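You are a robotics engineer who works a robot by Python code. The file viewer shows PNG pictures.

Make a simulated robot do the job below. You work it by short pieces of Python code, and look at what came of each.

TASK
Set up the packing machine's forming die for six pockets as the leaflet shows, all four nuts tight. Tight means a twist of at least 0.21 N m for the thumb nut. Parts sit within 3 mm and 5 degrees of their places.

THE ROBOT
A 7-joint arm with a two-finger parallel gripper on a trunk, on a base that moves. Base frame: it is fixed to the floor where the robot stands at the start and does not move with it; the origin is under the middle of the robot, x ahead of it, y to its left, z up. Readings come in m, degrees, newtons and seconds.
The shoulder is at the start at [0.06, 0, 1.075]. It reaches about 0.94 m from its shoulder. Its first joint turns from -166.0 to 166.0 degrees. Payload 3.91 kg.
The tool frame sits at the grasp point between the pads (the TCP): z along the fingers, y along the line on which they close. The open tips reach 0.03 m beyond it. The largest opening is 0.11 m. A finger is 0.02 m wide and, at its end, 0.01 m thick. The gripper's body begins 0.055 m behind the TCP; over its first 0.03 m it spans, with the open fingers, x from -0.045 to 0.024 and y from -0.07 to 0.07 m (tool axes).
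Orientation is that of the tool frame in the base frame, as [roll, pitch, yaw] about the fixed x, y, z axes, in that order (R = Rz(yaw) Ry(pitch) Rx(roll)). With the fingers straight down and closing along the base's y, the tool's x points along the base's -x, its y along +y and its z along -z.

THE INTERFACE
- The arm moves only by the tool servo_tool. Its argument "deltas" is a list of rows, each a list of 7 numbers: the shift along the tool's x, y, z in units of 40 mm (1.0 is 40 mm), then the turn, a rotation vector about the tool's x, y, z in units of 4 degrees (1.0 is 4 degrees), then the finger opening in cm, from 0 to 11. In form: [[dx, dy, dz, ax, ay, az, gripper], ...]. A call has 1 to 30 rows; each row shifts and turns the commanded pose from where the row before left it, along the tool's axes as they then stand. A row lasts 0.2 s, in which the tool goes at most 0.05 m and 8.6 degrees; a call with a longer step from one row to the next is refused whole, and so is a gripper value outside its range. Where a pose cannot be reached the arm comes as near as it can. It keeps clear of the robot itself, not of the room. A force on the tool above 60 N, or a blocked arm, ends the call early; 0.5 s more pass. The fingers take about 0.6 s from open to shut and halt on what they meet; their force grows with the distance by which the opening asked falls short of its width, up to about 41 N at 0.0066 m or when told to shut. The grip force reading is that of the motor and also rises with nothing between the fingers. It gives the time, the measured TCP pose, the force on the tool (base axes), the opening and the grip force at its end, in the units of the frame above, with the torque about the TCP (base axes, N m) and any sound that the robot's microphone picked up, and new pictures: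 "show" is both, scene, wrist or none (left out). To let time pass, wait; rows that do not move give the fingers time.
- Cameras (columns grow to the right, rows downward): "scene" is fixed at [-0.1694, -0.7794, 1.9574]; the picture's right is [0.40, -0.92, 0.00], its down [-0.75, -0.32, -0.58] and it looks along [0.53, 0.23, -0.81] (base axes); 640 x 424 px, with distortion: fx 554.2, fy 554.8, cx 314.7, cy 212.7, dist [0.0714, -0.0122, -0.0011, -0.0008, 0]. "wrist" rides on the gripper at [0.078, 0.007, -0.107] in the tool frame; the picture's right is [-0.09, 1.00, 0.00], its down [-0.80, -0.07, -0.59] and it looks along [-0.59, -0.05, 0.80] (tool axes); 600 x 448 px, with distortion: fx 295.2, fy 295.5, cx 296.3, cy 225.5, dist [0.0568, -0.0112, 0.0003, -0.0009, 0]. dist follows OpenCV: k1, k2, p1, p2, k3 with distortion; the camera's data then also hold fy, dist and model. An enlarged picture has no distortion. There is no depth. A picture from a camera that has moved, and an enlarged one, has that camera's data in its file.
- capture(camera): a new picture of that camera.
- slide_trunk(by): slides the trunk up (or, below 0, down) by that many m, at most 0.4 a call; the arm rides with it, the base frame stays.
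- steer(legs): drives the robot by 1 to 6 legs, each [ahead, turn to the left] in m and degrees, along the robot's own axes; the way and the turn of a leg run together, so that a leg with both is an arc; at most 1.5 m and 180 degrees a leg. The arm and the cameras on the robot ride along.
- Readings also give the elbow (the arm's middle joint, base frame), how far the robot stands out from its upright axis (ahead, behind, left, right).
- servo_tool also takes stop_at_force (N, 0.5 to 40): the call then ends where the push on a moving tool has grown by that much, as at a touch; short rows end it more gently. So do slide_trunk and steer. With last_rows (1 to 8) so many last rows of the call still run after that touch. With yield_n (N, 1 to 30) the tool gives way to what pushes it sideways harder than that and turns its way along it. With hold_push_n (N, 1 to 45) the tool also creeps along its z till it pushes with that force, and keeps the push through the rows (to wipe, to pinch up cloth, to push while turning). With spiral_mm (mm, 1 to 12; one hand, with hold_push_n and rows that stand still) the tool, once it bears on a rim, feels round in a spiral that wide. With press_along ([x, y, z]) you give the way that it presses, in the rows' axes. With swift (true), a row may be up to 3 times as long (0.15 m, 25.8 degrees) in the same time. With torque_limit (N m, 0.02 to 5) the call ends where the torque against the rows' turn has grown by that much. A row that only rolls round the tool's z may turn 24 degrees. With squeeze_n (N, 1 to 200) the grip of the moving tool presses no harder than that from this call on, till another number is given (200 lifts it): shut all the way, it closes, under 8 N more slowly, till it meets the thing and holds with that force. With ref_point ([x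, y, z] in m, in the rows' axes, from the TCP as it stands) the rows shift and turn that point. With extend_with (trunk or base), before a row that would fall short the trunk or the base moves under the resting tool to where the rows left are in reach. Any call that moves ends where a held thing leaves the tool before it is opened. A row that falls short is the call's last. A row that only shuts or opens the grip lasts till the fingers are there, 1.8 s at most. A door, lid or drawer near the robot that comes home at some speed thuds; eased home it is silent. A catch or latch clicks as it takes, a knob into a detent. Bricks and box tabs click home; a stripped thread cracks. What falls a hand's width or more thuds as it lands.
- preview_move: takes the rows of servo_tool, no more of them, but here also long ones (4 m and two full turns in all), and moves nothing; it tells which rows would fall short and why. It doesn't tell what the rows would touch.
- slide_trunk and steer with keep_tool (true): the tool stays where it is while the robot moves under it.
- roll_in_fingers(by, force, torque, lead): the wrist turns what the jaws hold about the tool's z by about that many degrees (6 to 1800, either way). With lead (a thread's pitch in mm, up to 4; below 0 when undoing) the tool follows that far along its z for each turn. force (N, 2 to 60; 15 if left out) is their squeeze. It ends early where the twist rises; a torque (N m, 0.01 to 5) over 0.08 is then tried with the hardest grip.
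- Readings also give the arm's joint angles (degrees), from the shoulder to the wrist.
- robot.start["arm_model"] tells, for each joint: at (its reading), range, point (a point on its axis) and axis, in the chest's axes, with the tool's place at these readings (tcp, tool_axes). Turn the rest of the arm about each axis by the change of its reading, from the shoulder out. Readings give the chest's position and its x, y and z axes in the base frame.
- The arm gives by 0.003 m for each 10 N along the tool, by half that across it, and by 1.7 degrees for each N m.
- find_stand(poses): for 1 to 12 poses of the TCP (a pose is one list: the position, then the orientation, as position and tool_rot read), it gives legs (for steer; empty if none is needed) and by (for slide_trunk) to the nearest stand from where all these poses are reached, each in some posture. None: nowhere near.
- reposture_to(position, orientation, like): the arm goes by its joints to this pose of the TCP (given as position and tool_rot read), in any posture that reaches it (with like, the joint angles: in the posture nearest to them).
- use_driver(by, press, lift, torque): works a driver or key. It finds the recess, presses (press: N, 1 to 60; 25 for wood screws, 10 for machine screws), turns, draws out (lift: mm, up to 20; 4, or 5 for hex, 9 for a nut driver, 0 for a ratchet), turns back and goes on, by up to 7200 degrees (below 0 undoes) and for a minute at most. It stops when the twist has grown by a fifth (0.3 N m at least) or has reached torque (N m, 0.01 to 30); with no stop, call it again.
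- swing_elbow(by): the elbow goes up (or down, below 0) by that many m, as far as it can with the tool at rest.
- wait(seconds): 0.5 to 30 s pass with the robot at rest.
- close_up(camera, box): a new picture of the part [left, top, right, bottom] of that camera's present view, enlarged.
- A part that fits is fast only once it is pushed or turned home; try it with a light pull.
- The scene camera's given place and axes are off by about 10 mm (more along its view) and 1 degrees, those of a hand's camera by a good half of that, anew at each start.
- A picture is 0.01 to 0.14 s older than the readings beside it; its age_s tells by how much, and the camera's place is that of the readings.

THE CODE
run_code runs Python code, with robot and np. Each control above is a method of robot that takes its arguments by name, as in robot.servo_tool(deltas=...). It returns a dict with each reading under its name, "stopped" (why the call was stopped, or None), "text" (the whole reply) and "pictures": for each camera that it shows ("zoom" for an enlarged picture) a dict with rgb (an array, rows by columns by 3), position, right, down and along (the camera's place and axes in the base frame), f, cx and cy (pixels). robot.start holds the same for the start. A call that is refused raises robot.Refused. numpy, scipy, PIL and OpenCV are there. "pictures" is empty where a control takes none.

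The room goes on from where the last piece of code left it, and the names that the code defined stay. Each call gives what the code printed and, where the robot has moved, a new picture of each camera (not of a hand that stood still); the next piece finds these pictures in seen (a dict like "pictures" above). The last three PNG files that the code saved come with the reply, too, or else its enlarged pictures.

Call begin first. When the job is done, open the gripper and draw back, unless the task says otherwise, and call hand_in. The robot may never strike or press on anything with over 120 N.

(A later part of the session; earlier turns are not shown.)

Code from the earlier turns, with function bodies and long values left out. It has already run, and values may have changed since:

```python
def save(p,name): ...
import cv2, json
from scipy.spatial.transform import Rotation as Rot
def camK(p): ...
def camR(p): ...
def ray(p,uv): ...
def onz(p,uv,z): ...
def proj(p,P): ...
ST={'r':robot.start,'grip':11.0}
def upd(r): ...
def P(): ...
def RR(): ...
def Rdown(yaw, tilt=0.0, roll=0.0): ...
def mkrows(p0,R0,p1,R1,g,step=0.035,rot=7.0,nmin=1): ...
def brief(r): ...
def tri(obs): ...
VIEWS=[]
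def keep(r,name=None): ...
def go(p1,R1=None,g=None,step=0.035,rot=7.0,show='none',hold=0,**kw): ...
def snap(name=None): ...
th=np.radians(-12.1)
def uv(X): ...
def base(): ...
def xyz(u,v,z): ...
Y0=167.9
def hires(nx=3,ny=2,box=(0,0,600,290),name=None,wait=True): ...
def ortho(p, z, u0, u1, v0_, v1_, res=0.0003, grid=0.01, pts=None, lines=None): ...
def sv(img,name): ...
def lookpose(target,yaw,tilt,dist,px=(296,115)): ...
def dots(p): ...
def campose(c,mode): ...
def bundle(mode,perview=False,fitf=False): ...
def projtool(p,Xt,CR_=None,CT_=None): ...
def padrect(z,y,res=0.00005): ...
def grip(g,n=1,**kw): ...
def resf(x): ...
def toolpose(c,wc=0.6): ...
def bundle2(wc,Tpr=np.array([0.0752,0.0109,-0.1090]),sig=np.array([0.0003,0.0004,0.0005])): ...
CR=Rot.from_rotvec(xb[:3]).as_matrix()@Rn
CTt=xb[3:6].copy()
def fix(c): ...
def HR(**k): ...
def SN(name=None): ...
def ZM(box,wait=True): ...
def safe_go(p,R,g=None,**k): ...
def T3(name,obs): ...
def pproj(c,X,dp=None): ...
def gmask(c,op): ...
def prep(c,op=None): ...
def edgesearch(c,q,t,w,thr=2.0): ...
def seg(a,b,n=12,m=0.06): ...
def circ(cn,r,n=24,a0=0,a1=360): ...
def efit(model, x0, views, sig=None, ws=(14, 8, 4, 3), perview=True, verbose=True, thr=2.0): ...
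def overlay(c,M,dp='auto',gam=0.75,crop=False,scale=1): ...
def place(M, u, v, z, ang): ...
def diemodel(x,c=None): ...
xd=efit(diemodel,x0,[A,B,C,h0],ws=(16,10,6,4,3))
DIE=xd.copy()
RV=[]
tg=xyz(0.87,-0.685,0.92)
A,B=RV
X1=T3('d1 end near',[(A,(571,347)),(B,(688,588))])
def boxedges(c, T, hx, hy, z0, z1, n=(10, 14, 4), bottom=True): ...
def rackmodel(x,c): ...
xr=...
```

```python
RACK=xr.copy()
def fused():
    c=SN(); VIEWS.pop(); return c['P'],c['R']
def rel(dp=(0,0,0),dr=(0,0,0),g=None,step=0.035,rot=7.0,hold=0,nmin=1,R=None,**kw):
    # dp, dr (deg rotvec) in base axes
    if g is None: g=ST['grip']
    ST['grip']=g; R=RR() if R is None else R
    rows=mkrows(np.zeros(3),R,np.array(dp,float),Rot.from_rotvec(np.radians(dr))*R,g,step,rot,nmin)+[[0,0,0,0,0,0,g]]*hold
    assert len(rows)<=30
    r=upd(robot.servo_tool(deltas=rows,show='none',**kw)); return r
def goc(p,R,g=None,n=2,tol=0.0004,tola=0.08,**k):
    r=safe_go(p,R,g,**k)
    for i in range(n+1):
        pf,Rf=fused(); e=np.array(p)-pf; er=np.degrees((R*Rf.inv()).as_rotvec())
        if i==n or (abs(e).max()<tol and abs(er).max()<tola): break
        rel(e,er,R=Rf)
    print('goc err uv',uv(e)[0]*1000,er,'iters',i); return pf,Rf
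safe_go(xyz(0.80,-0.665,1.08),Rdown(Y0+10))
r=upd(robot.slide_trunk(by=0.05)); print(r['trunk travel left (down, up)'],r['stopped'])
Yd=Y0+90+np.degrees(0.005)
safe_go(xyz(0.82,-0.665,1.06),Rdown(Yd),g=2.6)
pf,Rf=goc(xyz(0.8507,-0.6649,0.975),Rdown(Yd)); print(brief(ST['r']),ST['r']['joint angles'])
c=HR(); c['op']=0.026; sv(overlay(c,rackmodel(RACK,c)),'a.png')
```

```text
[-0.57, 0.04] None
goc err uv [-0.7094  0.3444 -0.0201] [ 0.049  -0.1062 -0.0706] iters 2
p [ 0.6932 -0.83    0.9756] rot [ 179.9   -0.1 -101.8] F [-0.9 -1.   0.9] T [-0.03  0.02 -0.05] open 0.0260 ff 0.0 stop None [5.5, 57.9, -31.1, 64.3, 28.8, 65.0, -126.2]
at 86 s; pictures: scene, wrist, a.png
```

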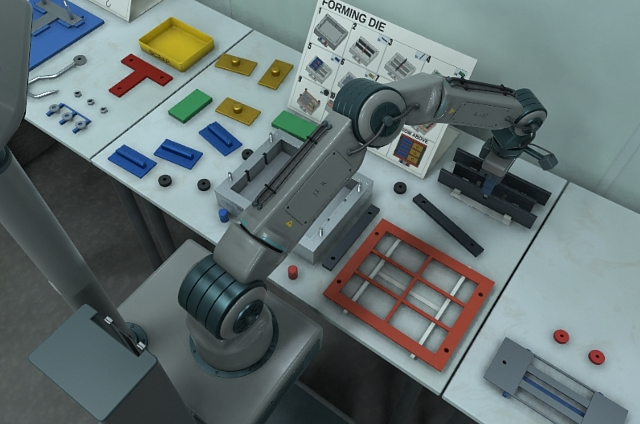

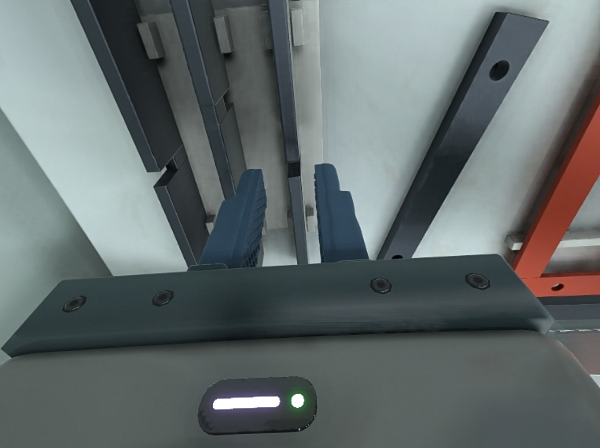

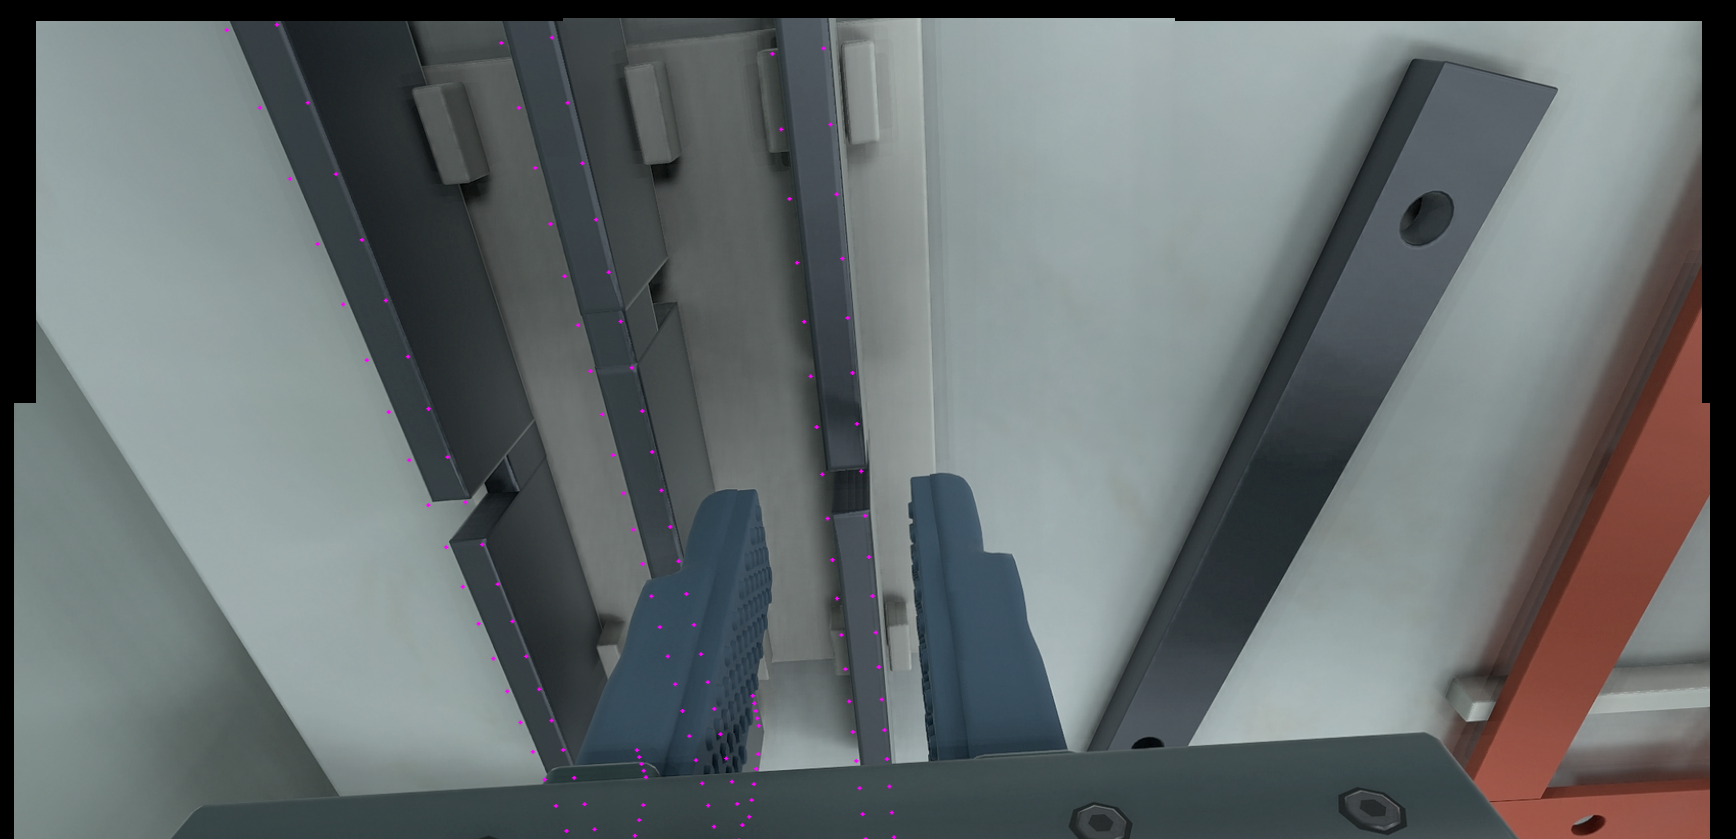

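```python
RV.append(c)
def divedges(t,hy,nw,long=True,n=24):
    M=[]
    for s in(-1,1):
        if long:
            M+= [seg((s*t,-hy,0),(s*t,-nw,0),n//2,0.04),seg((s*t,nw,0),(s*t,hy,0),n//2,0.04),seg((-t,s*nw,0),(t,s*nw,0),5,0.25)]
        else: M.append(seg((s*t,-hy,0),(s*t,hy,0),n,0.03))
        M.append(seg((-t,s*hy,0),(t,s*hy,0),5,0.25))
    return M
def rackmodel(x,c):
    z,hh,t,Ll,Ls=x[:5]; L=[]; nw=x[14]
    for k in range(3):
        u,v,an=x[5+3*k:8+3*k]; hy=Ls if k==1 else Ll; M=divedges(t,hy,nw,k!=1)
        for s in(-1,1):
            if c is RV[0] or (k>0): M.append(seg((-t,s*hy,-hh),(-t,s*hy,0),5,0.2)); M.append(seg((-t,s*hy,-hh),(-t,s*(hy-0.02),-hh),5,0.2))
        L.append(place(np.vstack(M),u,v,z,an))
    return np.vstack(L)
xr=efit(rackmodel,np.r_[RACK,0.0045],RV,ws=(10,8,5,4,3),thr=1.2); print(xr*1000)
for k in RV: print(k['dp']*1000)
sv(overlay(c,rackmodel(xr,c))[:,200:1100],'a.png')
```

```text
fit [(240, 254, 0.16, 0.98), (193, 234, 0.34, 0.89), (99, 234, 0.3, 0.84)]
[ 928.9338   41.9317    3.8516  118.3228   99.4651  850.1622 -665.5174    5.5399  890.0993 -665.2605    5.2936  929.9186 -665.1727    5.1496    4.5644]
[-0.3838 -0.2877 -0.5918 -0.2043 -0.2596 -0.1627]
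[-0.7045  0.1674  0.4284 -0.3729  0.1526  0.0734]
[ 0.1334 -0.4669 -0.1282  0.5809  0.1077  0.0895]
at 86 s; pictures: a.png
```

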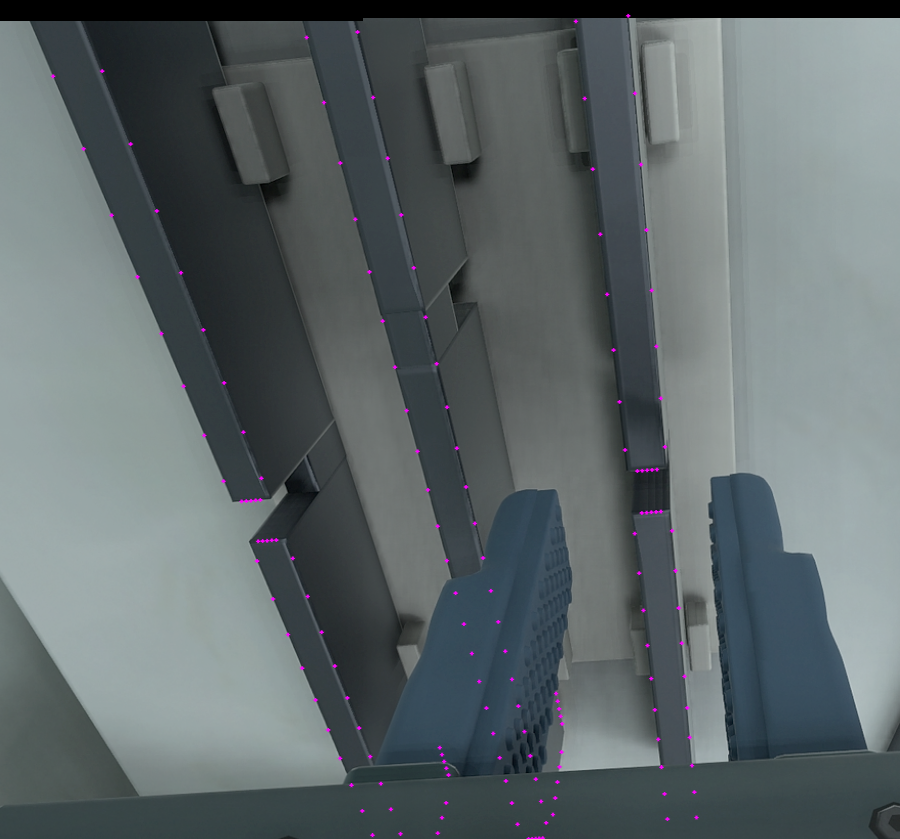

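```python
RACK=xr.copy()
def intool(c,X): return c['R'].inv().apply(np.asarray(X)-c['P'])
def divfit(c,x0,long=True,ws=(10,6,4,3),sigz=0.0002):
    hy=RACK[3] if long else RACK[4]
    def m(x,c):
        M=divedges(RACK[2],hy,RACK[14],long,48)
        if not long:
            for s in(-1,1):
                for k in(-1,1): M.append(seg((-RACK[2],s*DIE[9]+k*RACK[14],0),(RACK[2],s*DIE[9]+k*RACK[14],0),5,0.25))
        return place(np.vstack(M),*x)
    x=efit(m,x0,[c],sig=[0.005,0.005,sigz,0.03],ws=ws,perview=False,thr=1.2)
    Xc=intool(c,xyz(*x[:3])); d=c['R'].inv().apply(Rot.from_euler('z',th+x[3]).apply([0,1,0])); d*=np.sign(d[0])
    print('div',x*1000,'in tool',Xc*1000,'yaw in tool',np.degrees(np.arctan2(d[1],d[0])))
    return x,m(x,c),Xc
pf,Rf=goc(xyz(RACK[5]-0.0005,RACK[6],0.927),Rdown(Yd),step=0.015,n=1); print(brief(ST['r']))
c=HR(nx=2,ny=2,box=(130,0,470,280)); c['op']=0.026
x,M,Xc=divfit(c,[RACK[5],RACK[6],RACK[0],RACK[7]]); sv(overlay(c,M),'a.png')
```

```text
goc err uv [-0.727  -0.0459 -0.697 ] [-0.2654  0.3068 -0.1565] iters 1
p [ 0.6927 -0.829   0.9277] rot [-179.7    0.3 -101.7] F [-0.1  0.6  0.4] T [ 0.01 -0.01  0.04] open 0.0260 ff 0.1 stop None
fit [(48, 116, 0.39, 0.81)]
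div [ 849.6512 -664.6493  929.2546    6.5512] in tool [-0.7976  0.7081 -1.6564] yaw in tool 0.07248544707891588
at 90 s; pictures: scene, wrist, a.png
```

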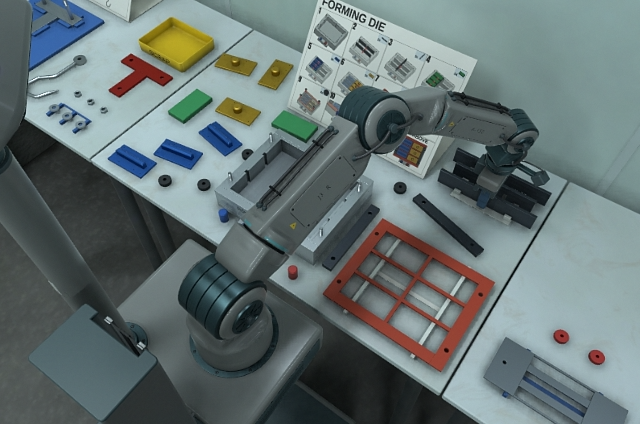

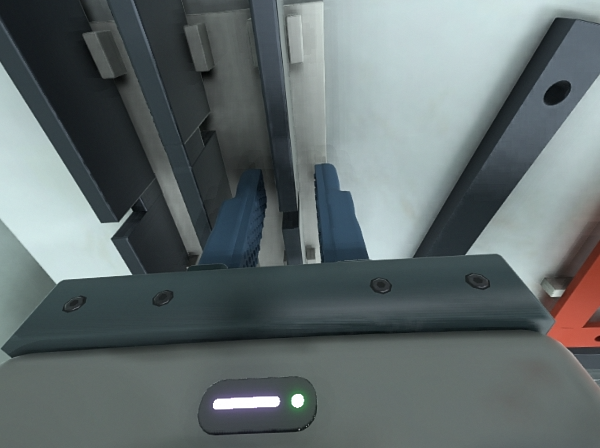

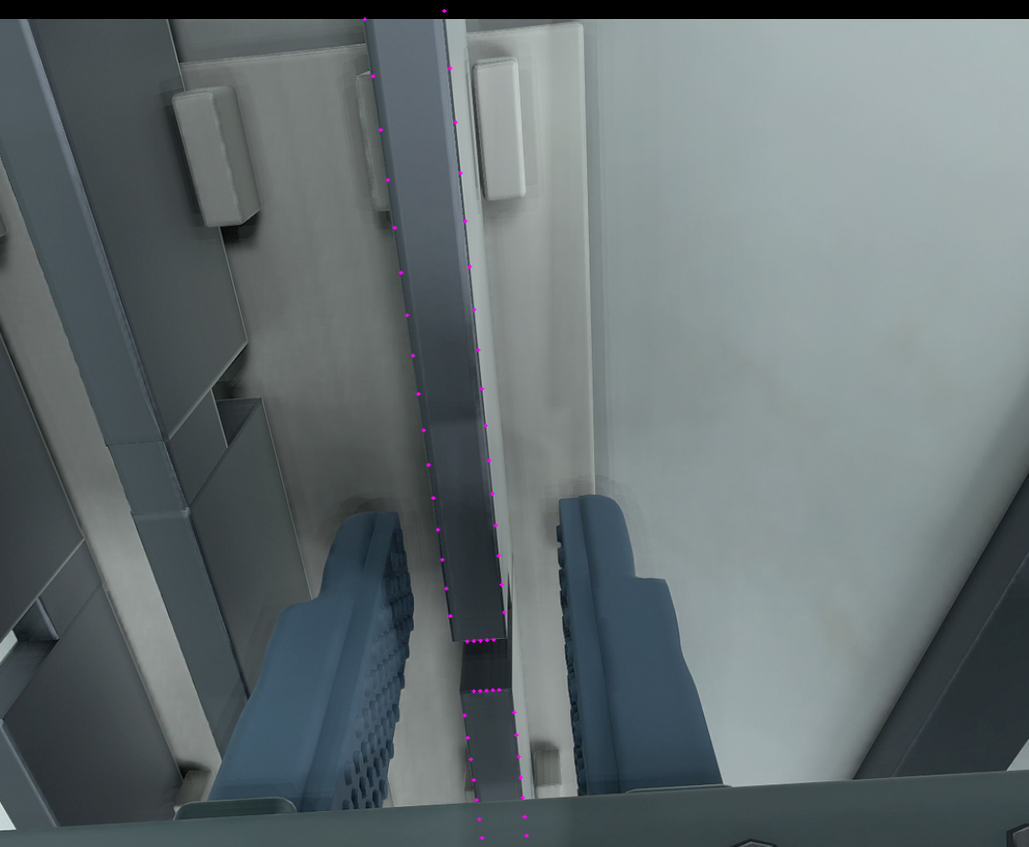

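```python
T3('post top far corner',[(RV[2],(874,140)),(c,(524,196))])
T3('post top corner 2',[(RV[0],(709,268)),(RV[2],(873,41)),(c,(516,58))])
T3('post top corner 3',[(RV[0],(753,264)),(RV[2],(879,140)),(c,(524,196))])
T3('post top corner 4',[(RV[0],(711,290)),(RV[2],(843,44)),(c,(474,64))])
print(uv(onz(c,[[516,58],[524,196],[474,64]],0.898))*1000)
sv(RV[0]['rgb'][220:320,680:790].repeat(6,0).repeat(6,1),'a.png')
```

```text
post top far corner [ 840.0528 -724.5427  921.0906] [0.4, 0.4]
post top corner 2 [ 839.5482 -736.8512  892.5323] [0.0, 0.5, 0.4]
post top corner 3 [ 839.5424 -720.7984  892.3379] [0.3, 0.9, 0.6]
post top corner 4 [ 844.9661 -736.8112  898.5703] [0.2, 0.6, 0.4]
[[ 839.694  -736.6493  898.    ]
 [ 839.6779 -721.0605  898.    ]
 [ 845.068  -736.4392  898.    ]]
at 90 s; pictures: a.png
```

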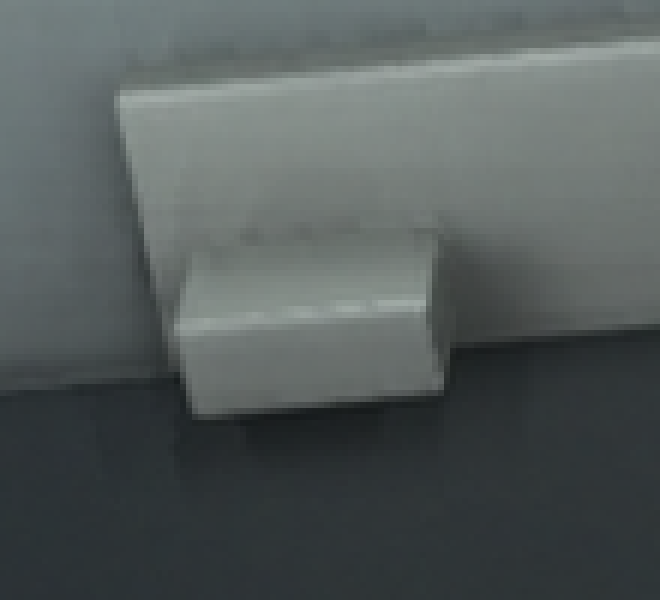

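```python
rel([0,0,0.008]); 
pf,Rf=goc(xyz(0.8502,-0.7215,0.935),Rdown(Yd),step=0.02,n=2); print(brief(ST['r']))
c=HR(nx=2,ny=2,box=(130,0,470,280)); c['op']=0.026
x,M,Xc=divfit(c,[RACK[5],RACK[6],RACK[0],RACK[7]]); sv(overlay(c,M),'a.png')
```

```text
goc err uv [-0.3907 -0.9931  0.7845] [ 0.1179 -0.0292  0.4094] iters 2
p [ 0.6811 -0.8831  0.9348] rot [ 180.    -0.1 -102.3] F [-0.7 -0.5  0.4] T [ 0.   -0.03  0.02] open 0.0260 ff 0.1 stop None
fit [(45, 116, 0.3, 0.93)]
div [ 849.9155 -665.5898  929.1853    4.6201] in tool [-54.9595   0.7899   4.8549] yaw in tool -0.3893269872778926
at 95 s; pictures: scene, wrist, a.png
```

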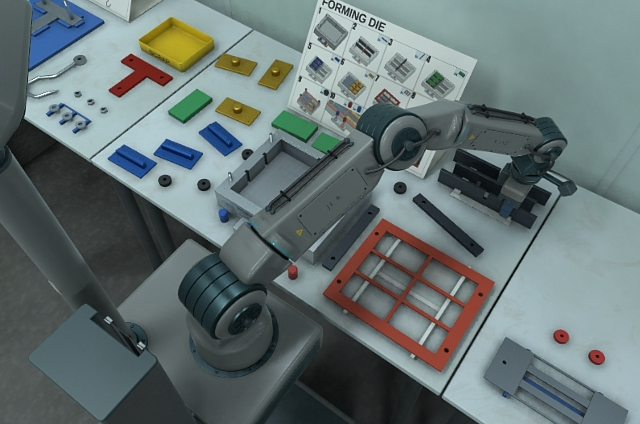

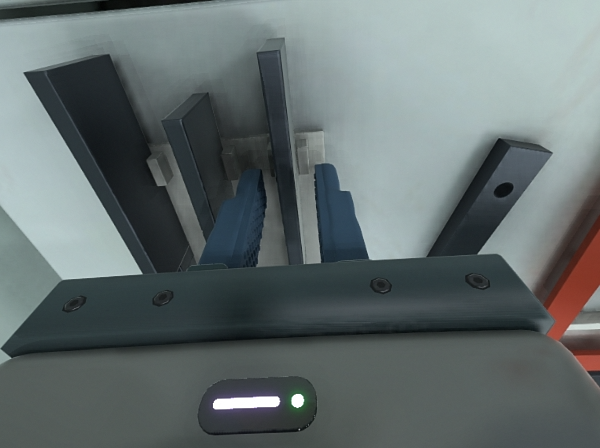

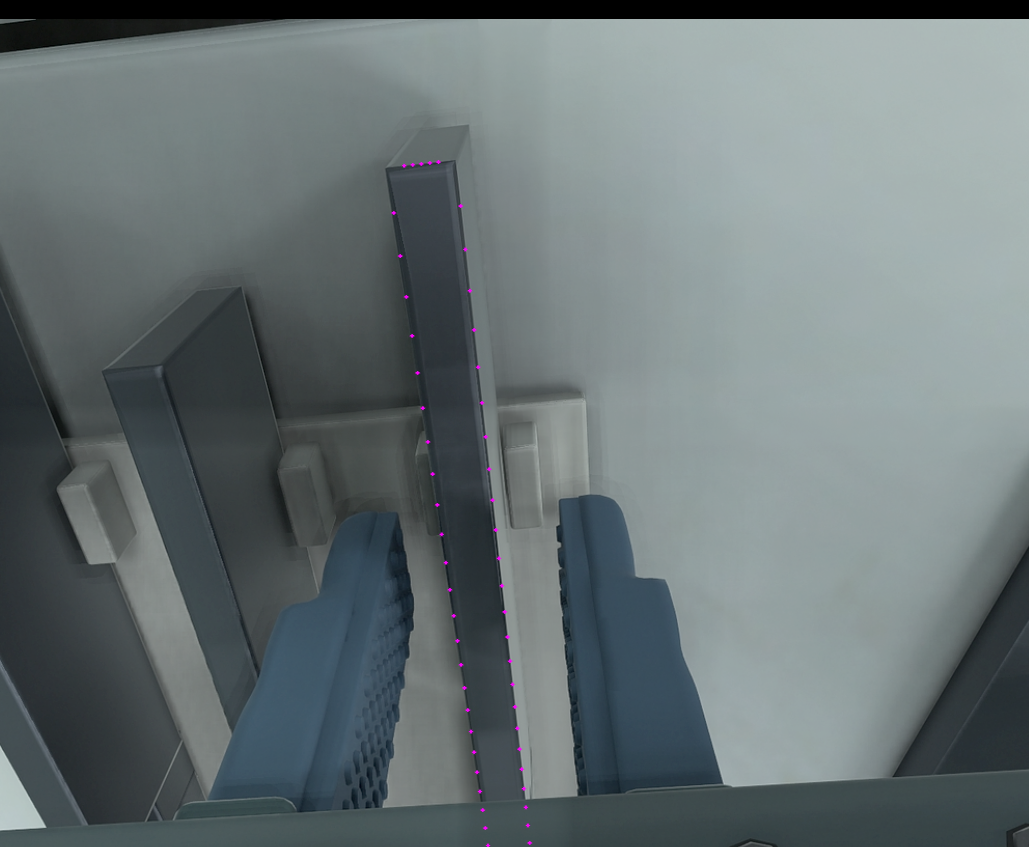

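```python
r=grip(1.2); r=grip(0,1); r=upd(robot.wait(seconds=0.6)); print(brief(r))
r=rel([0,0,0.02],step=0.005); print(brief(r))
r=rel([0,0,0.06],step=0.02); r=upd(robot.wait(seconds=1)); print(brief(r))
c=HR(nx=2,ny=2,box=(130,0,470,280)); c['op']=r['opening']; save(c,'a.png')
```

```text
p [ 0.6813 -0.8834  0.9346] rot [ 179.9    0.  -102.2] F [-0.2  0.6 -0.5] T [-0.06 -0.01  0.05] open 0.0078 ff 40.8 stop None
p [ 0.6826 -0.8826  0.954 ] rot [ 179.8   -0.3 -102.1] F [-0.5 -0.2 -2.7] T [-0.1   0.03  0.05] open 0.0078 ff 40.7 stop None
p [ 0.6814 -0.8842  1.0143] rot [ 179.8   -0.2 -102.2] F [ 0.2 -0.1 -1.9] T [-0.13  0.02  0.02] open 0.0078 ff 41.3 stop None
at 100 s; pictures: scene, wrist, a.png
```

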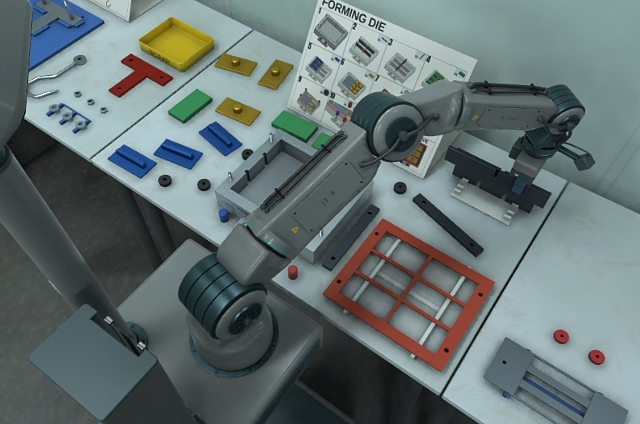

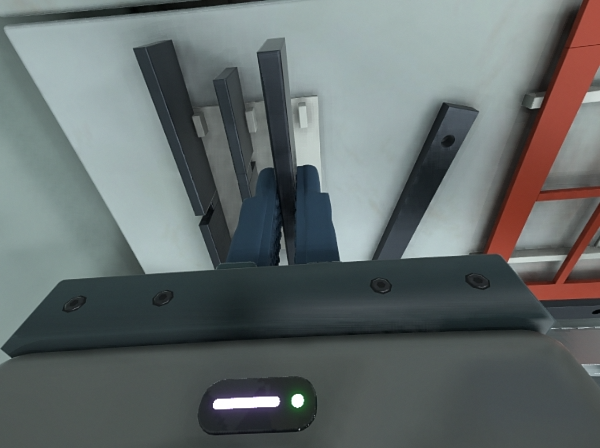

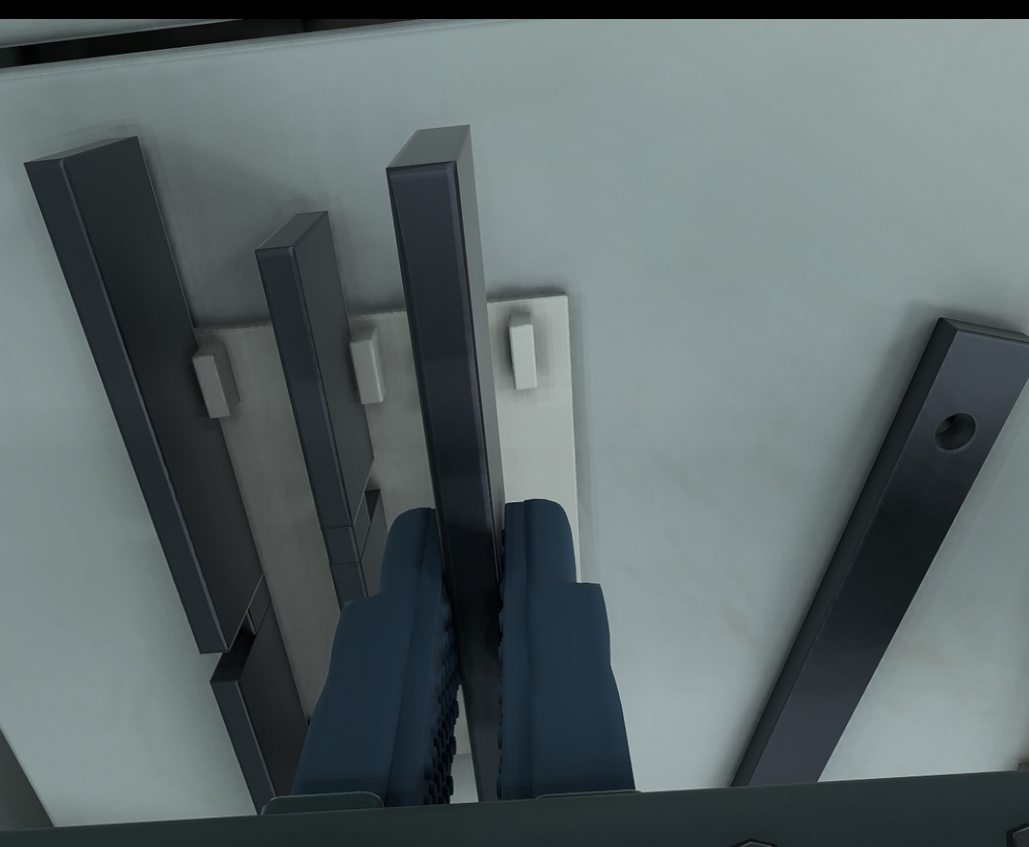

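```python
def die2b(a,b,z=0.,D=None):
    D=DIE if D is None else D
    return xyz(D[0],D[1],D[2]+z)+Rot.from_euler('z',th+D[3]).apply([a,b,0])
def b2die(X,D=None):
    D=DIE if D is None else D
    return Rot.from_euler('z',-(th+D[3])).apply(np.asarray(X)-xyz(D[0],D[1],D[2]))
YD=Y0+np.degrees(DIE[3])
safe_go(xyz(0.80,-0.7215,1.05),Rdown(YD+90),step=0.025)
safe_go(xyz(0.63,-0.68,1.05),Rdown(YD+90),step=0.025)
safe_go(die2b(0.0325,-0.055,0.10),Rdown(YD+90),step=0.025)
pf,Rf=goc(die2b(0.0325,-0.055,0.062),Rdown(YD+90),step=0.01,n=0); print(brief(ST['r']),ST['r']['joint angles'])
c=HR(); c['op']=0.008; sv(overlay(c,diemodel(DIE)),'a.png')
```

```text
goc err uv [ 1.8176 -1.5013  1.1821] [ 0.0336  0.1288 -0.1098] iters 0
p [ 0.5415 -0.4789  1.0031] rot [-180.     0.  -101.7] F [ 0.1  0.9 -1.7] T [-0.14  0.01 -0.02] open 0.0078 ff 40.8 stop None [-39.2, 22.8, -32.6, 124.2, 20.0, 37.8, -97.2]
at 109 s; pictures: scene, wrist, a.png
```

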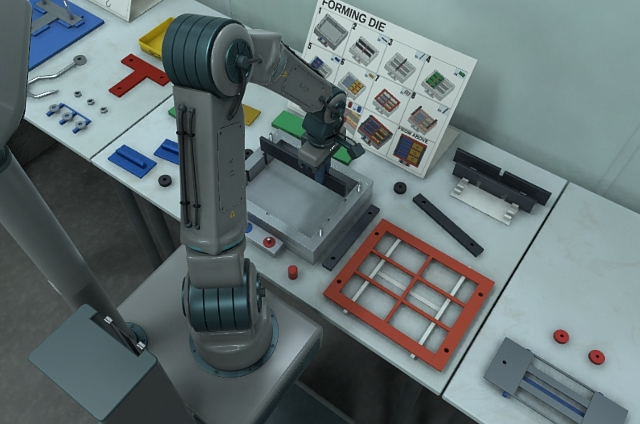

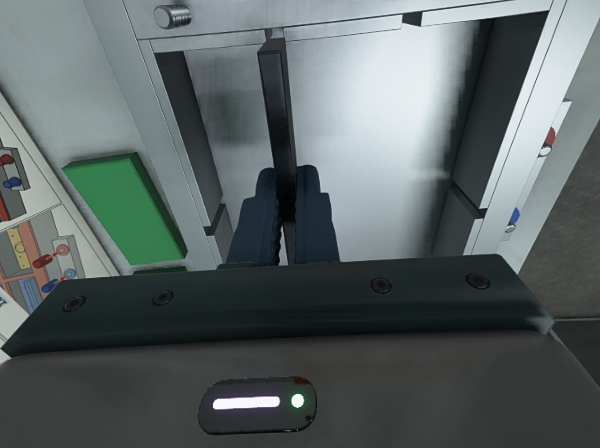

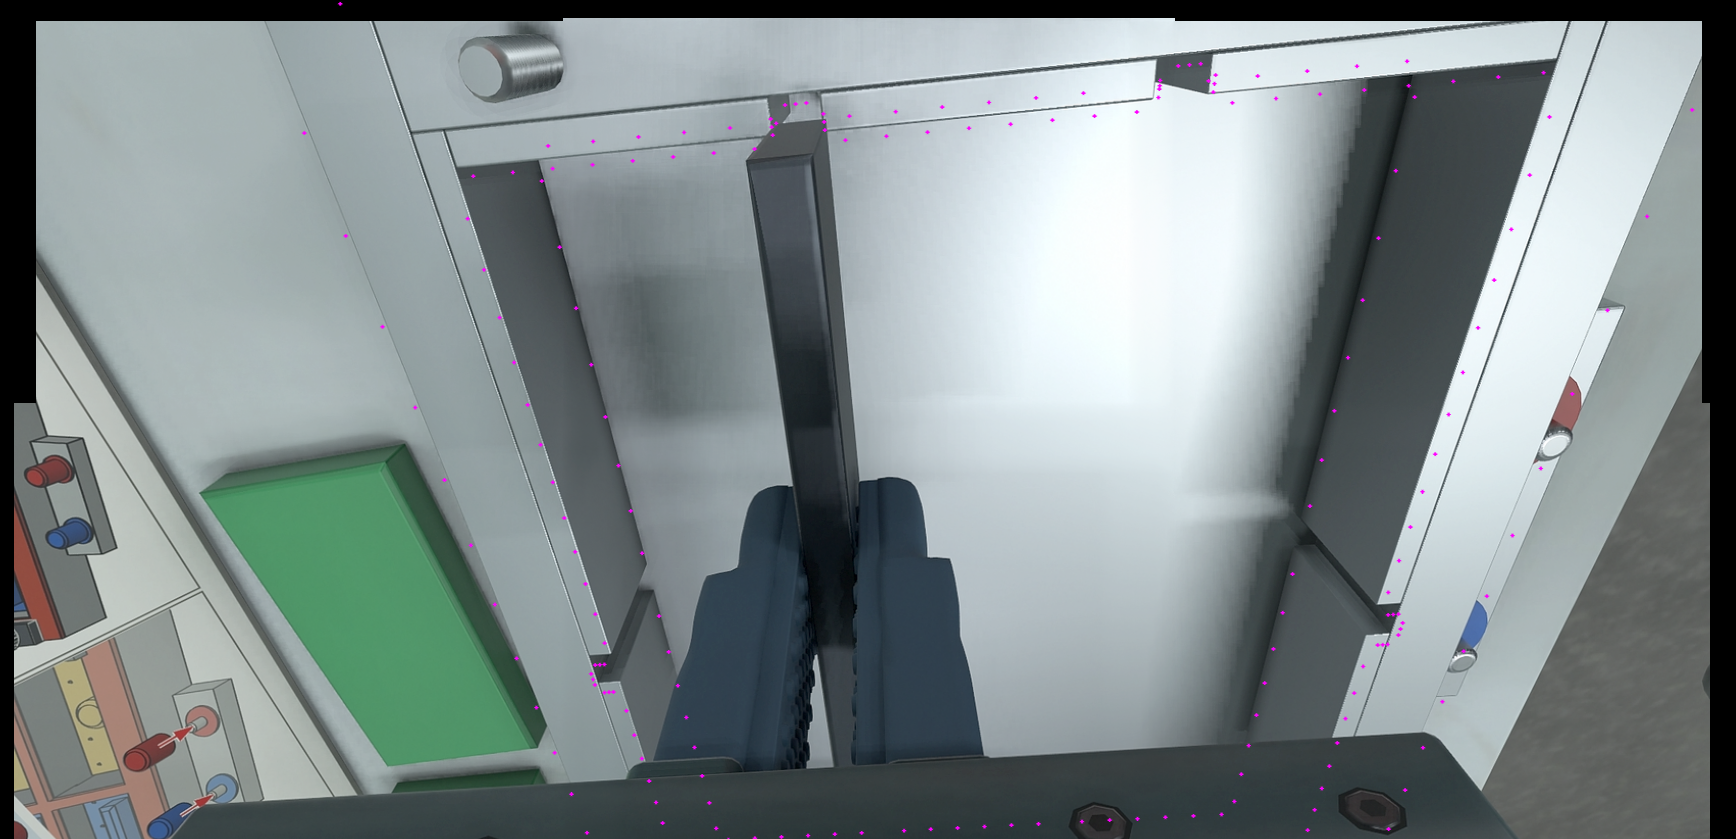

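```python
def toolview(c):
    t=dict(c); t['position']=CTt; t['right'],t['down'],t['along']=CR; t.pop('dp',None); return t
def maskbox(c,lo,hi):
    prep(c); pts=projtool(c,[[x,y,z] for x in(lo[0],hi[0]) for y in(lo[1],hi[1]) for z in(lo[2],hi[2])])
    m=c['mask'].copy(); cv2.fillConvexPoly(m,cv2.convexHull(np.clip(pts,-2e4,2e4).astype(np.int32)),0); d=dict(c); d['mask']=m; return d
STATE=dict(floor=True,extra=[])
def dielocal(o,D=None):
    u,v,z,ang,A_,B_,dep,sw,sd,sp,Ao,Bo=DIE if D is None else D; L=[]
    for s in(-1,1):
        for a0,a1 in((-A_,-sp-sw),(-sp+sw,sp-sw),(sp+sw,A_)):
            L.append(seg((a0,s*B_,0),(a1,s*B_,0),12))
            if STATE['floor'] and s*o[1]<B_-0.02: L.append(seg((a0,s*B_,-dep),(a1,s*B_,-dep),6))
        for b0,b1 in((-B_,-sw),(sw,B_)):
            L.append(seg((s*A_,b0,0),(s*A_,b1,0),20))
            if STATE['floor'] and s*o[0]<A_-0.02: L.append(seg((s*A_,b0,-dep),(s*A_,b1,-dep),10))
        for t in(-1,1):
            L.append(seg((s*A_,t*sw,0),(s*(A_+sd),t*sw,0),4,0.25))
            for k in(-1,1): L.append(seg((k*sp+t*sw,s*B_,0),(k*sp+t*sw,s*(B_+sd),0),4,0.25))
        L.append(seg((s*(A_+sd),-sw,0),(s*(A_+sd),sw,0),4,0.25))
        for k in(-1,1): L.append(seg((k*sp-sw,s*(B_+sd),0),(k*sp+sw,s*(B_+sd),0),4,0.25))
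        L.append(seg((s*Ao,-Bo,0),(s*Ao,Bo,0),20)); L.append(seg((-Ao,s*Bo,0),(Ao,s*Bo,0),20))
    return np.vstack(L)
RDIE=Rot.from_euler('z',th+DIE[3])
ST['off']=np.zeros(3)
def locdie(c,ws=(18,10,6,4,3),local=None,verbose=True,thr=2.0):
    # returns tool position / rotation in the die frame, from the picture
    ML=(local or dielocal)(b2die(c['position'])); o=die2b(0,0,0); cp=np.array(c['P'])
    def m(x,c):
        Rx=Rot.from_rotvec(x[3:]); X=RDIE.apply(ML[:,:3])+o
        return np.c_[Rx.apply(X-cp)+cp+x[:3],(Rx*RDIE).apply(ML[:,3:])]
    x=efit(m,np.r_[ST['off'],0,0,0],[c],sig=[0.002]*3+[0.0015]*3,ws=ws,perview=False,verbose=verbose,thr=thr)
    Rx=Rot.from_rotvec(x[3:]); p=cp-Rx.inv().apply(x[:3]); R=Rx.inv()*c['R']
    ST['off']=x[:3].copy(); c['M']=m(x,c); c['x']=x
    pd=b2die(p); Rd=RDIE.inv()*R
    if verbose: print(' off',uv(x[:3])[0]*1000,np.degrees(x[3:]),'tool in die',pd*1000,np.round(Rd.as_euler('xyz',degrees=True),2))
    return pd,Rd
def heldmodel(x,c=None):
    xe,y,zt,yaw,pit,hh=x; t=0.004; L=[seg((0,-t,0),(0,t,0),8,0.15),seg((0,-t,hh),(0,t,hh),8,0.15),seg((0,-t,0),(-0.045,-t,0),14),seg((0,t,0),(-0.045,t,0),14),seg((0,-t,0),(0,-t,hh),8,0.1),seg((0,t,hh),(-0.04,t,hh),12)]
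    M=np.vstack(L); R=Rot.from_euler('zy',[yaw,pit]); return np.c_[R.apply(M[:,:3])+[xe,y,zt],R.apply(M[:,3:])]
def heldfit(c,x0):
    prep(c); t=toolview(c); x=efit(heldmodel,x0,[t],sig=[0.002,0.002,0.0005,0.01,0.003,0.0003],ws=(10,6,4,3),perview=False,thr=1.2); print(' held',x[:3]*1000,np.degrees(x[3:5]),x[5]*1000); return x,t
xh,t=heldfit(c,[0.0634,0,0.0049,0,0,0.042])
cm=maskbox(c,(-0.06,-0.005,0.004),(0.0645,0.005,0.048)); pd,Rd=locdie(cm)
sv(overlay(cm,cm['M']),'a.png'); sv(overlay(t,heldmodel(xh),crop=True,scale=2.5),'b.png')
```

```text
fit [(62, 64, 0.09, 0.98)]
 held [63.2797 -0.0664  5.9285] [-0.1048 -0.002 ] 41.843506080501605
fit [(178, 362, 0.25, 0.96)]
 off [ 0.0832 -1.5318 -2.2745] [-0.0698 -0.0647 -0.0073] tool in die [ 30.6364 -51.9978  63.1345] [-179.94    0.05  -89.89]
at 109 s; pictures: a.png, b.png
```

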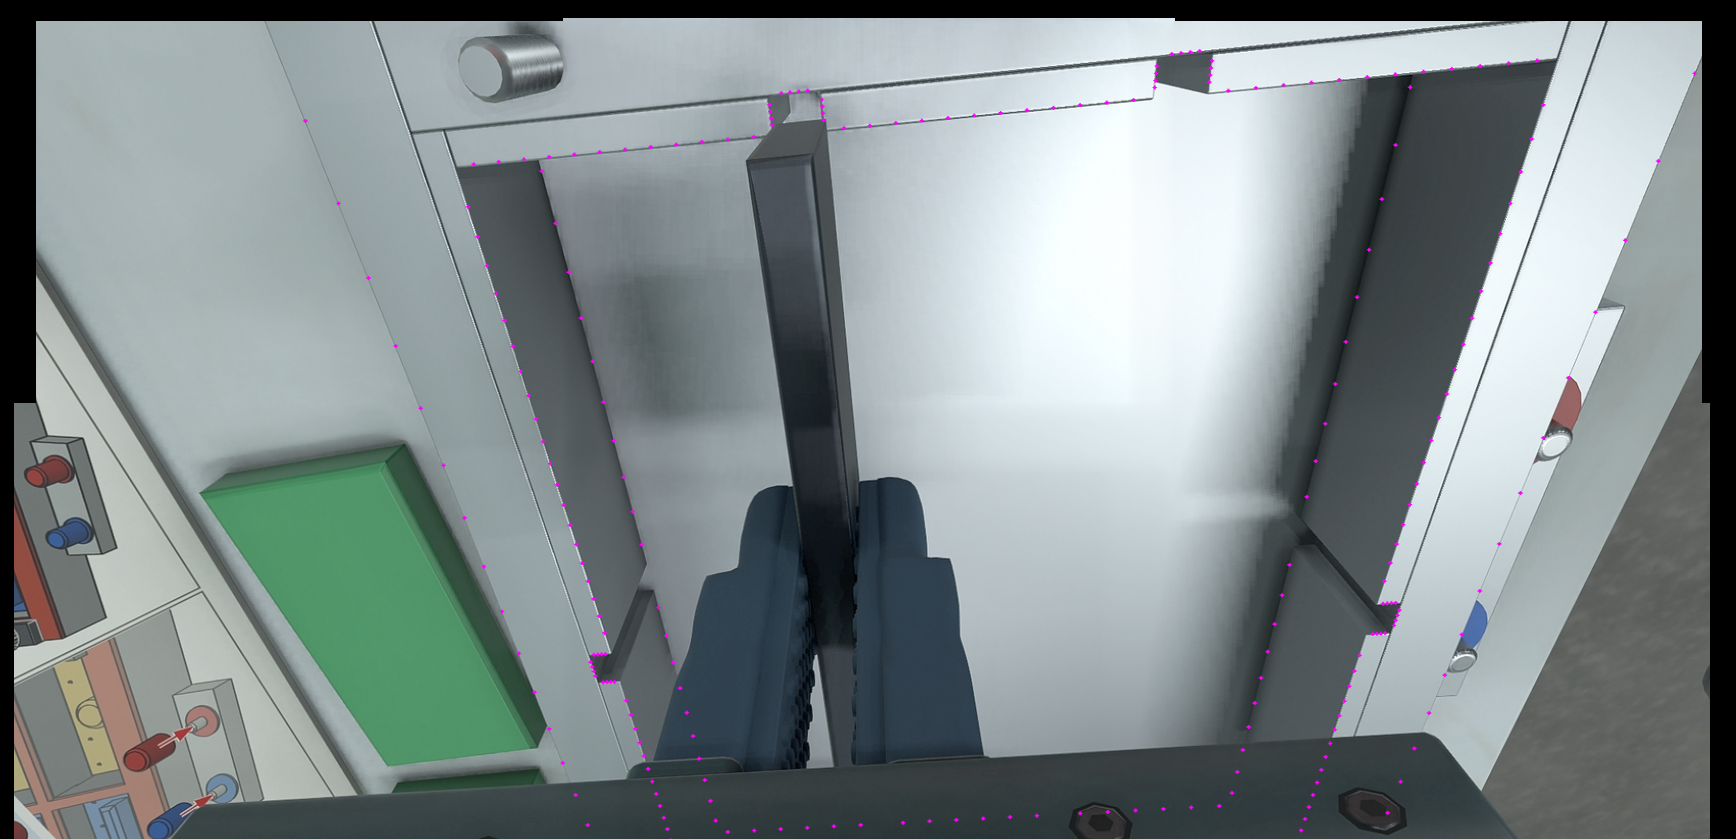

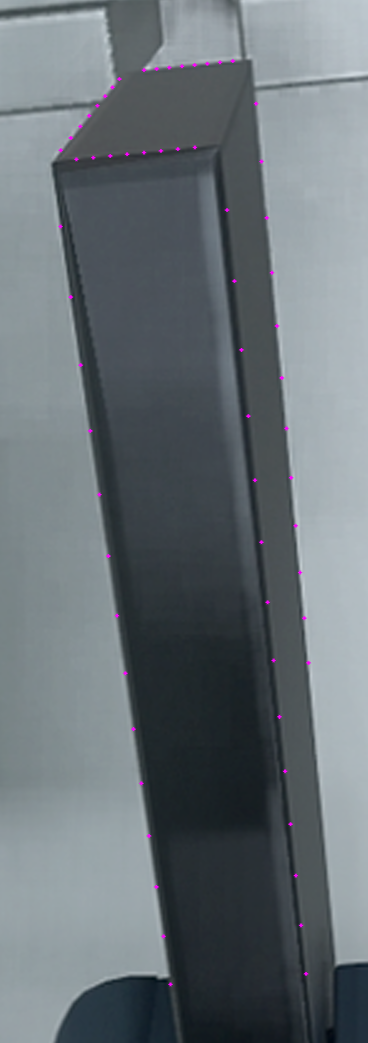

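```python
def Rd_(yaw,tilt=0,roll=0): return Rdown(yaw,tilt,roll)   # in die frame: yaw 180 = camera on the robot's side
def seedie(mask=None,local=None,verbose=False,ws=(16,10,6,4,3),**k):
    c=HR(**k); c['op']=ST['r']['opening']
    cm=maskbox(c,*mask) if mask else c
    pd,Rd=locdie(cm,local=local,verbose=verbose,ws=ws); ST['c']=cm; ST['c0']=c; ST['pd']=pd; ST['Rd']=Rd
    return pd,Rd
def dmove(e,er=(0,0,0),**k):
    return rel(RDIE.apply(e),RDIE.apply(er),R=RDIE*ST['Rd'],**k)
def align(pt,Rt,mask=None,n=5,tol=0.00015,tola=0.05,tolz=0.0008,local=None,gain=1.0,first=True):
    for i in range(n+1):
        if first or i>0: pd,Rd=seedie(mask,local)
        else: pd,Rd=ST['pd'],ST['Rd']
        e=np.array(pt)-pd; er=np.degrees((Rt*Rd.inv()).as_rotvec())
        print(i,'err mm',np.round(e*1000,2),'deg',np.round(er,2),'off',np.round(uv(ST['off'])[0]*1000,2),'F',ST['r']['contact_force'])
        if i==n or (abs(e[:2]).max()<tol and abs(e[2])<tolz and abs(er[2])<tola and abs(er[:2]).max()<3*tola): break
        dmove(e*gain,er*gain,step=0.008)
    return e,er
MD=((-0.06,-0.005,0.004),(0.0645,0.005,0.049))
pt=np.array([DIE[9],-0.05457,0.0478+0.005]); Rt=Rd_(-90.1)
align(pt,Rt,MD,n=5)
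sv(overlay(ST['c'],ST['c']['M'])[:400,500:1100],'a.png')
```

```text
0 err mm [  1.81  -2.57 -10.33] deg [-0.05  0.06 -0.21] off [ 0.08 -1.53 -2.27] F [0.8, -0.4, -1.7]
1 err mm [-0.54 -0.33  0.5 ] deg [0.14 0.04 0.28] off [ 0.09 -2.02 -1.25] F [0.6, 0.2, -3.3]
2 err mm [0.09 0.25 0.3 ] deg [0.14 0.04 0.29] off [ 0.98 -1.74 -1.74] F [-0.1, 0.0, -2.1]
3 err mm [-0.15  0.74 -1.06] deg [-0.34  0.14 -0.21] off [ 0.8  -2.63 -1.5 ] F [-0.7, -0.4, -1.9]
4 err mm [0.26 1.03 0.76] deg [ 0.17 -0.26 -0.2 ] off [-0.43 -2.37 -1.96] F [1.1, -0.1, -2.8]
5 err mm [ 0.04 -0.37  0.57] deg [0.1  0.14 0.29] off [-0.76 -1.83 -1.69] F [-1.2, -0.6, -2.2]
at 115 s; pictures: scene, wrist, a.png
```

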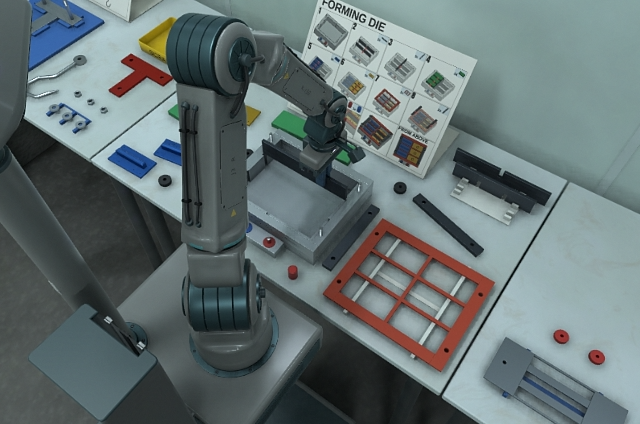

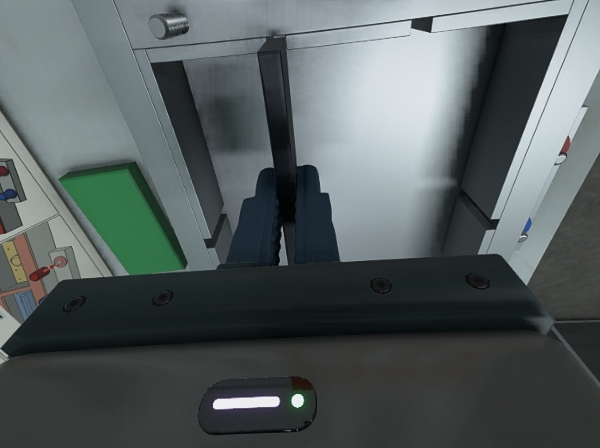

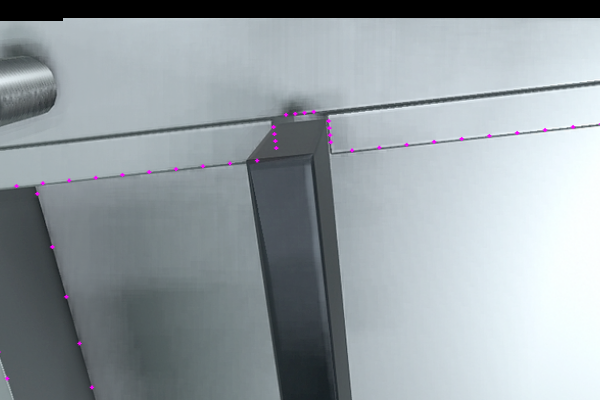

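```python
dmove([0,0,0.006])
def show(tag):
    pd,Rd=seedie(MD,nx=2,ny=1); e=Rd.as_euler('xyz',degrees=True); e[0]=(e[0]%360)-180
    print(tag,np.round(pd*1000,2),np.round(e,2),'read',np.round(b2die(P())*1000,1),ST['r']['tool_rot'],ST['r']['joint angles'])
show('start')
for k in range(2):
    dmove([0,0,0]); show('zero')
for k in range(5):
    dmove([0,0,0],[0,0,0.12]); show('yaw+')
for k in range(5):
    dmove([0,0,0],[0,0,-0.12]); show('yaw-')
for k in range(4):
    dmove([0.0003,0,0]); show('a+')
sv(np.zeros((8,8,3),np.uint8),'a.png')
```

```text
start [ 32.27 -53.8   58.56] [  0.14  -0.16 -90.37] read [ 33.4 -56.   56.8] [-179.8, -0.2, -102.2] [-38.4, 23.5, -32.1, 124.2, 20.3, 37.1, -97.2]
zero [ 32.29 -53.79  58.57] [  0.14  -0.16 -90.37] read [ 33.4 -56.   56.8] [-179.8, -0.2, -102.2] [-38.4, 23.5, -32.1, 124.2, 20.3, 37.1, -97.2]
zero [ 32.29 -53.8   58.56] [  0.14  -0.14 -90.37] read [ 33.4 -56.   56.8] [-179.8, -0.1, -102.2] [-38.4, 23.5, -32.1, 124.2, 20.3, 37.1, -97.2]
yaw+ [ 32.42 -53.81  59.75] [  0.13  -0.17 -90.36] read [ 35.1 -56.4  58.1] [-179.8, -0.2, -102.2] [-38.5, 23.4, -32.1, 124.1, 20.1, 37.3, -97.0]
yaw+ [ 32.14 -52.86  58.66] [ -0.14   0.05 -89.88] read [ 33.9 -55.5  57.3] [179.9, 0.1, -101.8] [-38.2, 23.5, -31.7, 124.0, 20.3, 37.4, -97.7]
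yaw+ [ 32.15 -52.83  58.68] [ -0.16   0.04 -89.88] read [ 33.8 -55.5  57.4] [179.9, 0.0, -101.8] [-38.2, 23.5, -31.7, 124.0, 20.3, 37.4, -97.7]
yaw+ [ 31.64 -53.31  59.02] [ -0.14   0.02 -89.88] read [ 33.  -54.8  57. ] [179.9, 0.0, -101.8] [-38.2, 23.4, -31.8, 124.1, 20.2, 37.4, -97.7]
yaw+ [ 31.76 -53.33  59.19] [ -0.13   0.01 -89.88] read [ 33.1 -54.8  57.2] [179.9, 0.0, -101.8] [-38.2, 23.4, -31.8, 124.1, 20.2, 37.5, -97.6]
yaw- [ 31.76 -53.36  59.18] [ -0.14   0.02 -89.88] read [ 33.1 -54.8  57.2] [179.9, 0.0, -101.8] [-38.2, 23.4, -31.8, 124.1, 20.2, 37.5, -97.6]
yaw- [ 31.75 -53.35  59.18] [ -0.14   0.02 -89.88] read [ 33.1 -54.8  57.2] [179.9, 0.0, -101.8] [-38.2, 23.4, -31.8, 124.1, 20.2, 37.5, -97.6]
yaw- [ 31.77 -53.34  59.17] [ -0.15   0.02 -89.87] read [ 33.1 -54.8  57.2] [179.9, 0.0, -101.8] [-38.2, 23.4, -31.8, 124.1, 20.2, 37.5, -97.6]
yaw- [ 31.78 -53.36  59.17] [ -0.15   0.02 -89.87] read [ 33.1 -54.8  57.2] [179.9, 0.0, -101.8] [-38.2, 23.4, -31.8, 124.1, 20.2, 37.5, -97.6]
yaw- [ 31.72 -53.4   59.34] [  0.24   0.13 -90.38] read [ 33.  -54.8  57.4] [-179.7, 0.2, -102.2] [-38.3, 23.2, -31.9, 124.4, 20.4, 37.0, -97.3]
a+ [ 32.14 -53.32  58.54] [  0.23   0.12 -90.37] read [ 32.  -54.3  56.5] [-179.7, 0.2, -102.2] [-38.2, 23.4, -31.8, 124.3, 20.5, 36.9, -97.4]
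a+ [ 32.26 -53.34  58.71] [  0.25   0.12 -90.37] read [ 32.2 -54.2  56.6] [-179.7, 0.2, -102.2] [-38.2, 23.4, -31.8, 124.3, 20.5, 36.9, -97.3]
a+ [ 32.95 -54.16  58.87] [  0.26   0.13 -90.38] read [ 33.7 -55.3  56.8] [-179.7, 0.2, -102.2] [-38.0, 23.4, -31.8, 124.2, 20.5, 37.0, -97.5]
a+ [ 33.89 -53.54  59.01] [  0.27   0.11 -90.37] read [ 35.3 -56.6  58.2] [-179.7, 0.2, -102.2] [-38.0, 23.5, -31.7, 124.0, 20.5, 37.1, -97.4]
at 130 s; pictures: scene, wrist, a.png
```

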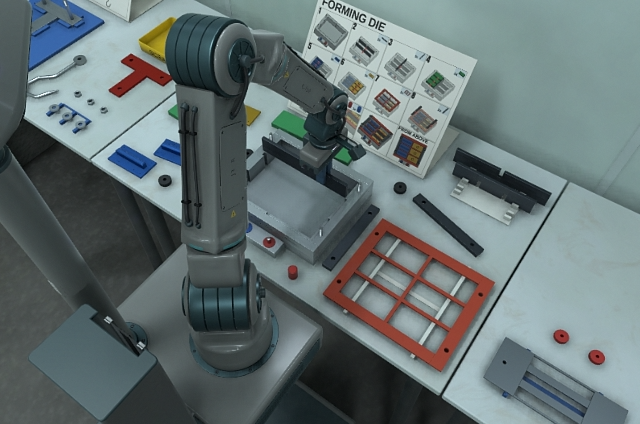

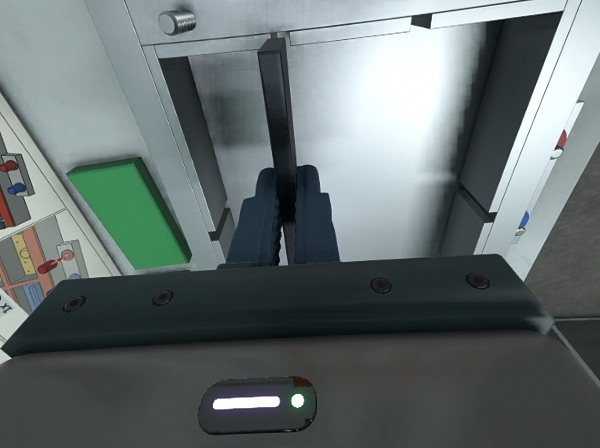

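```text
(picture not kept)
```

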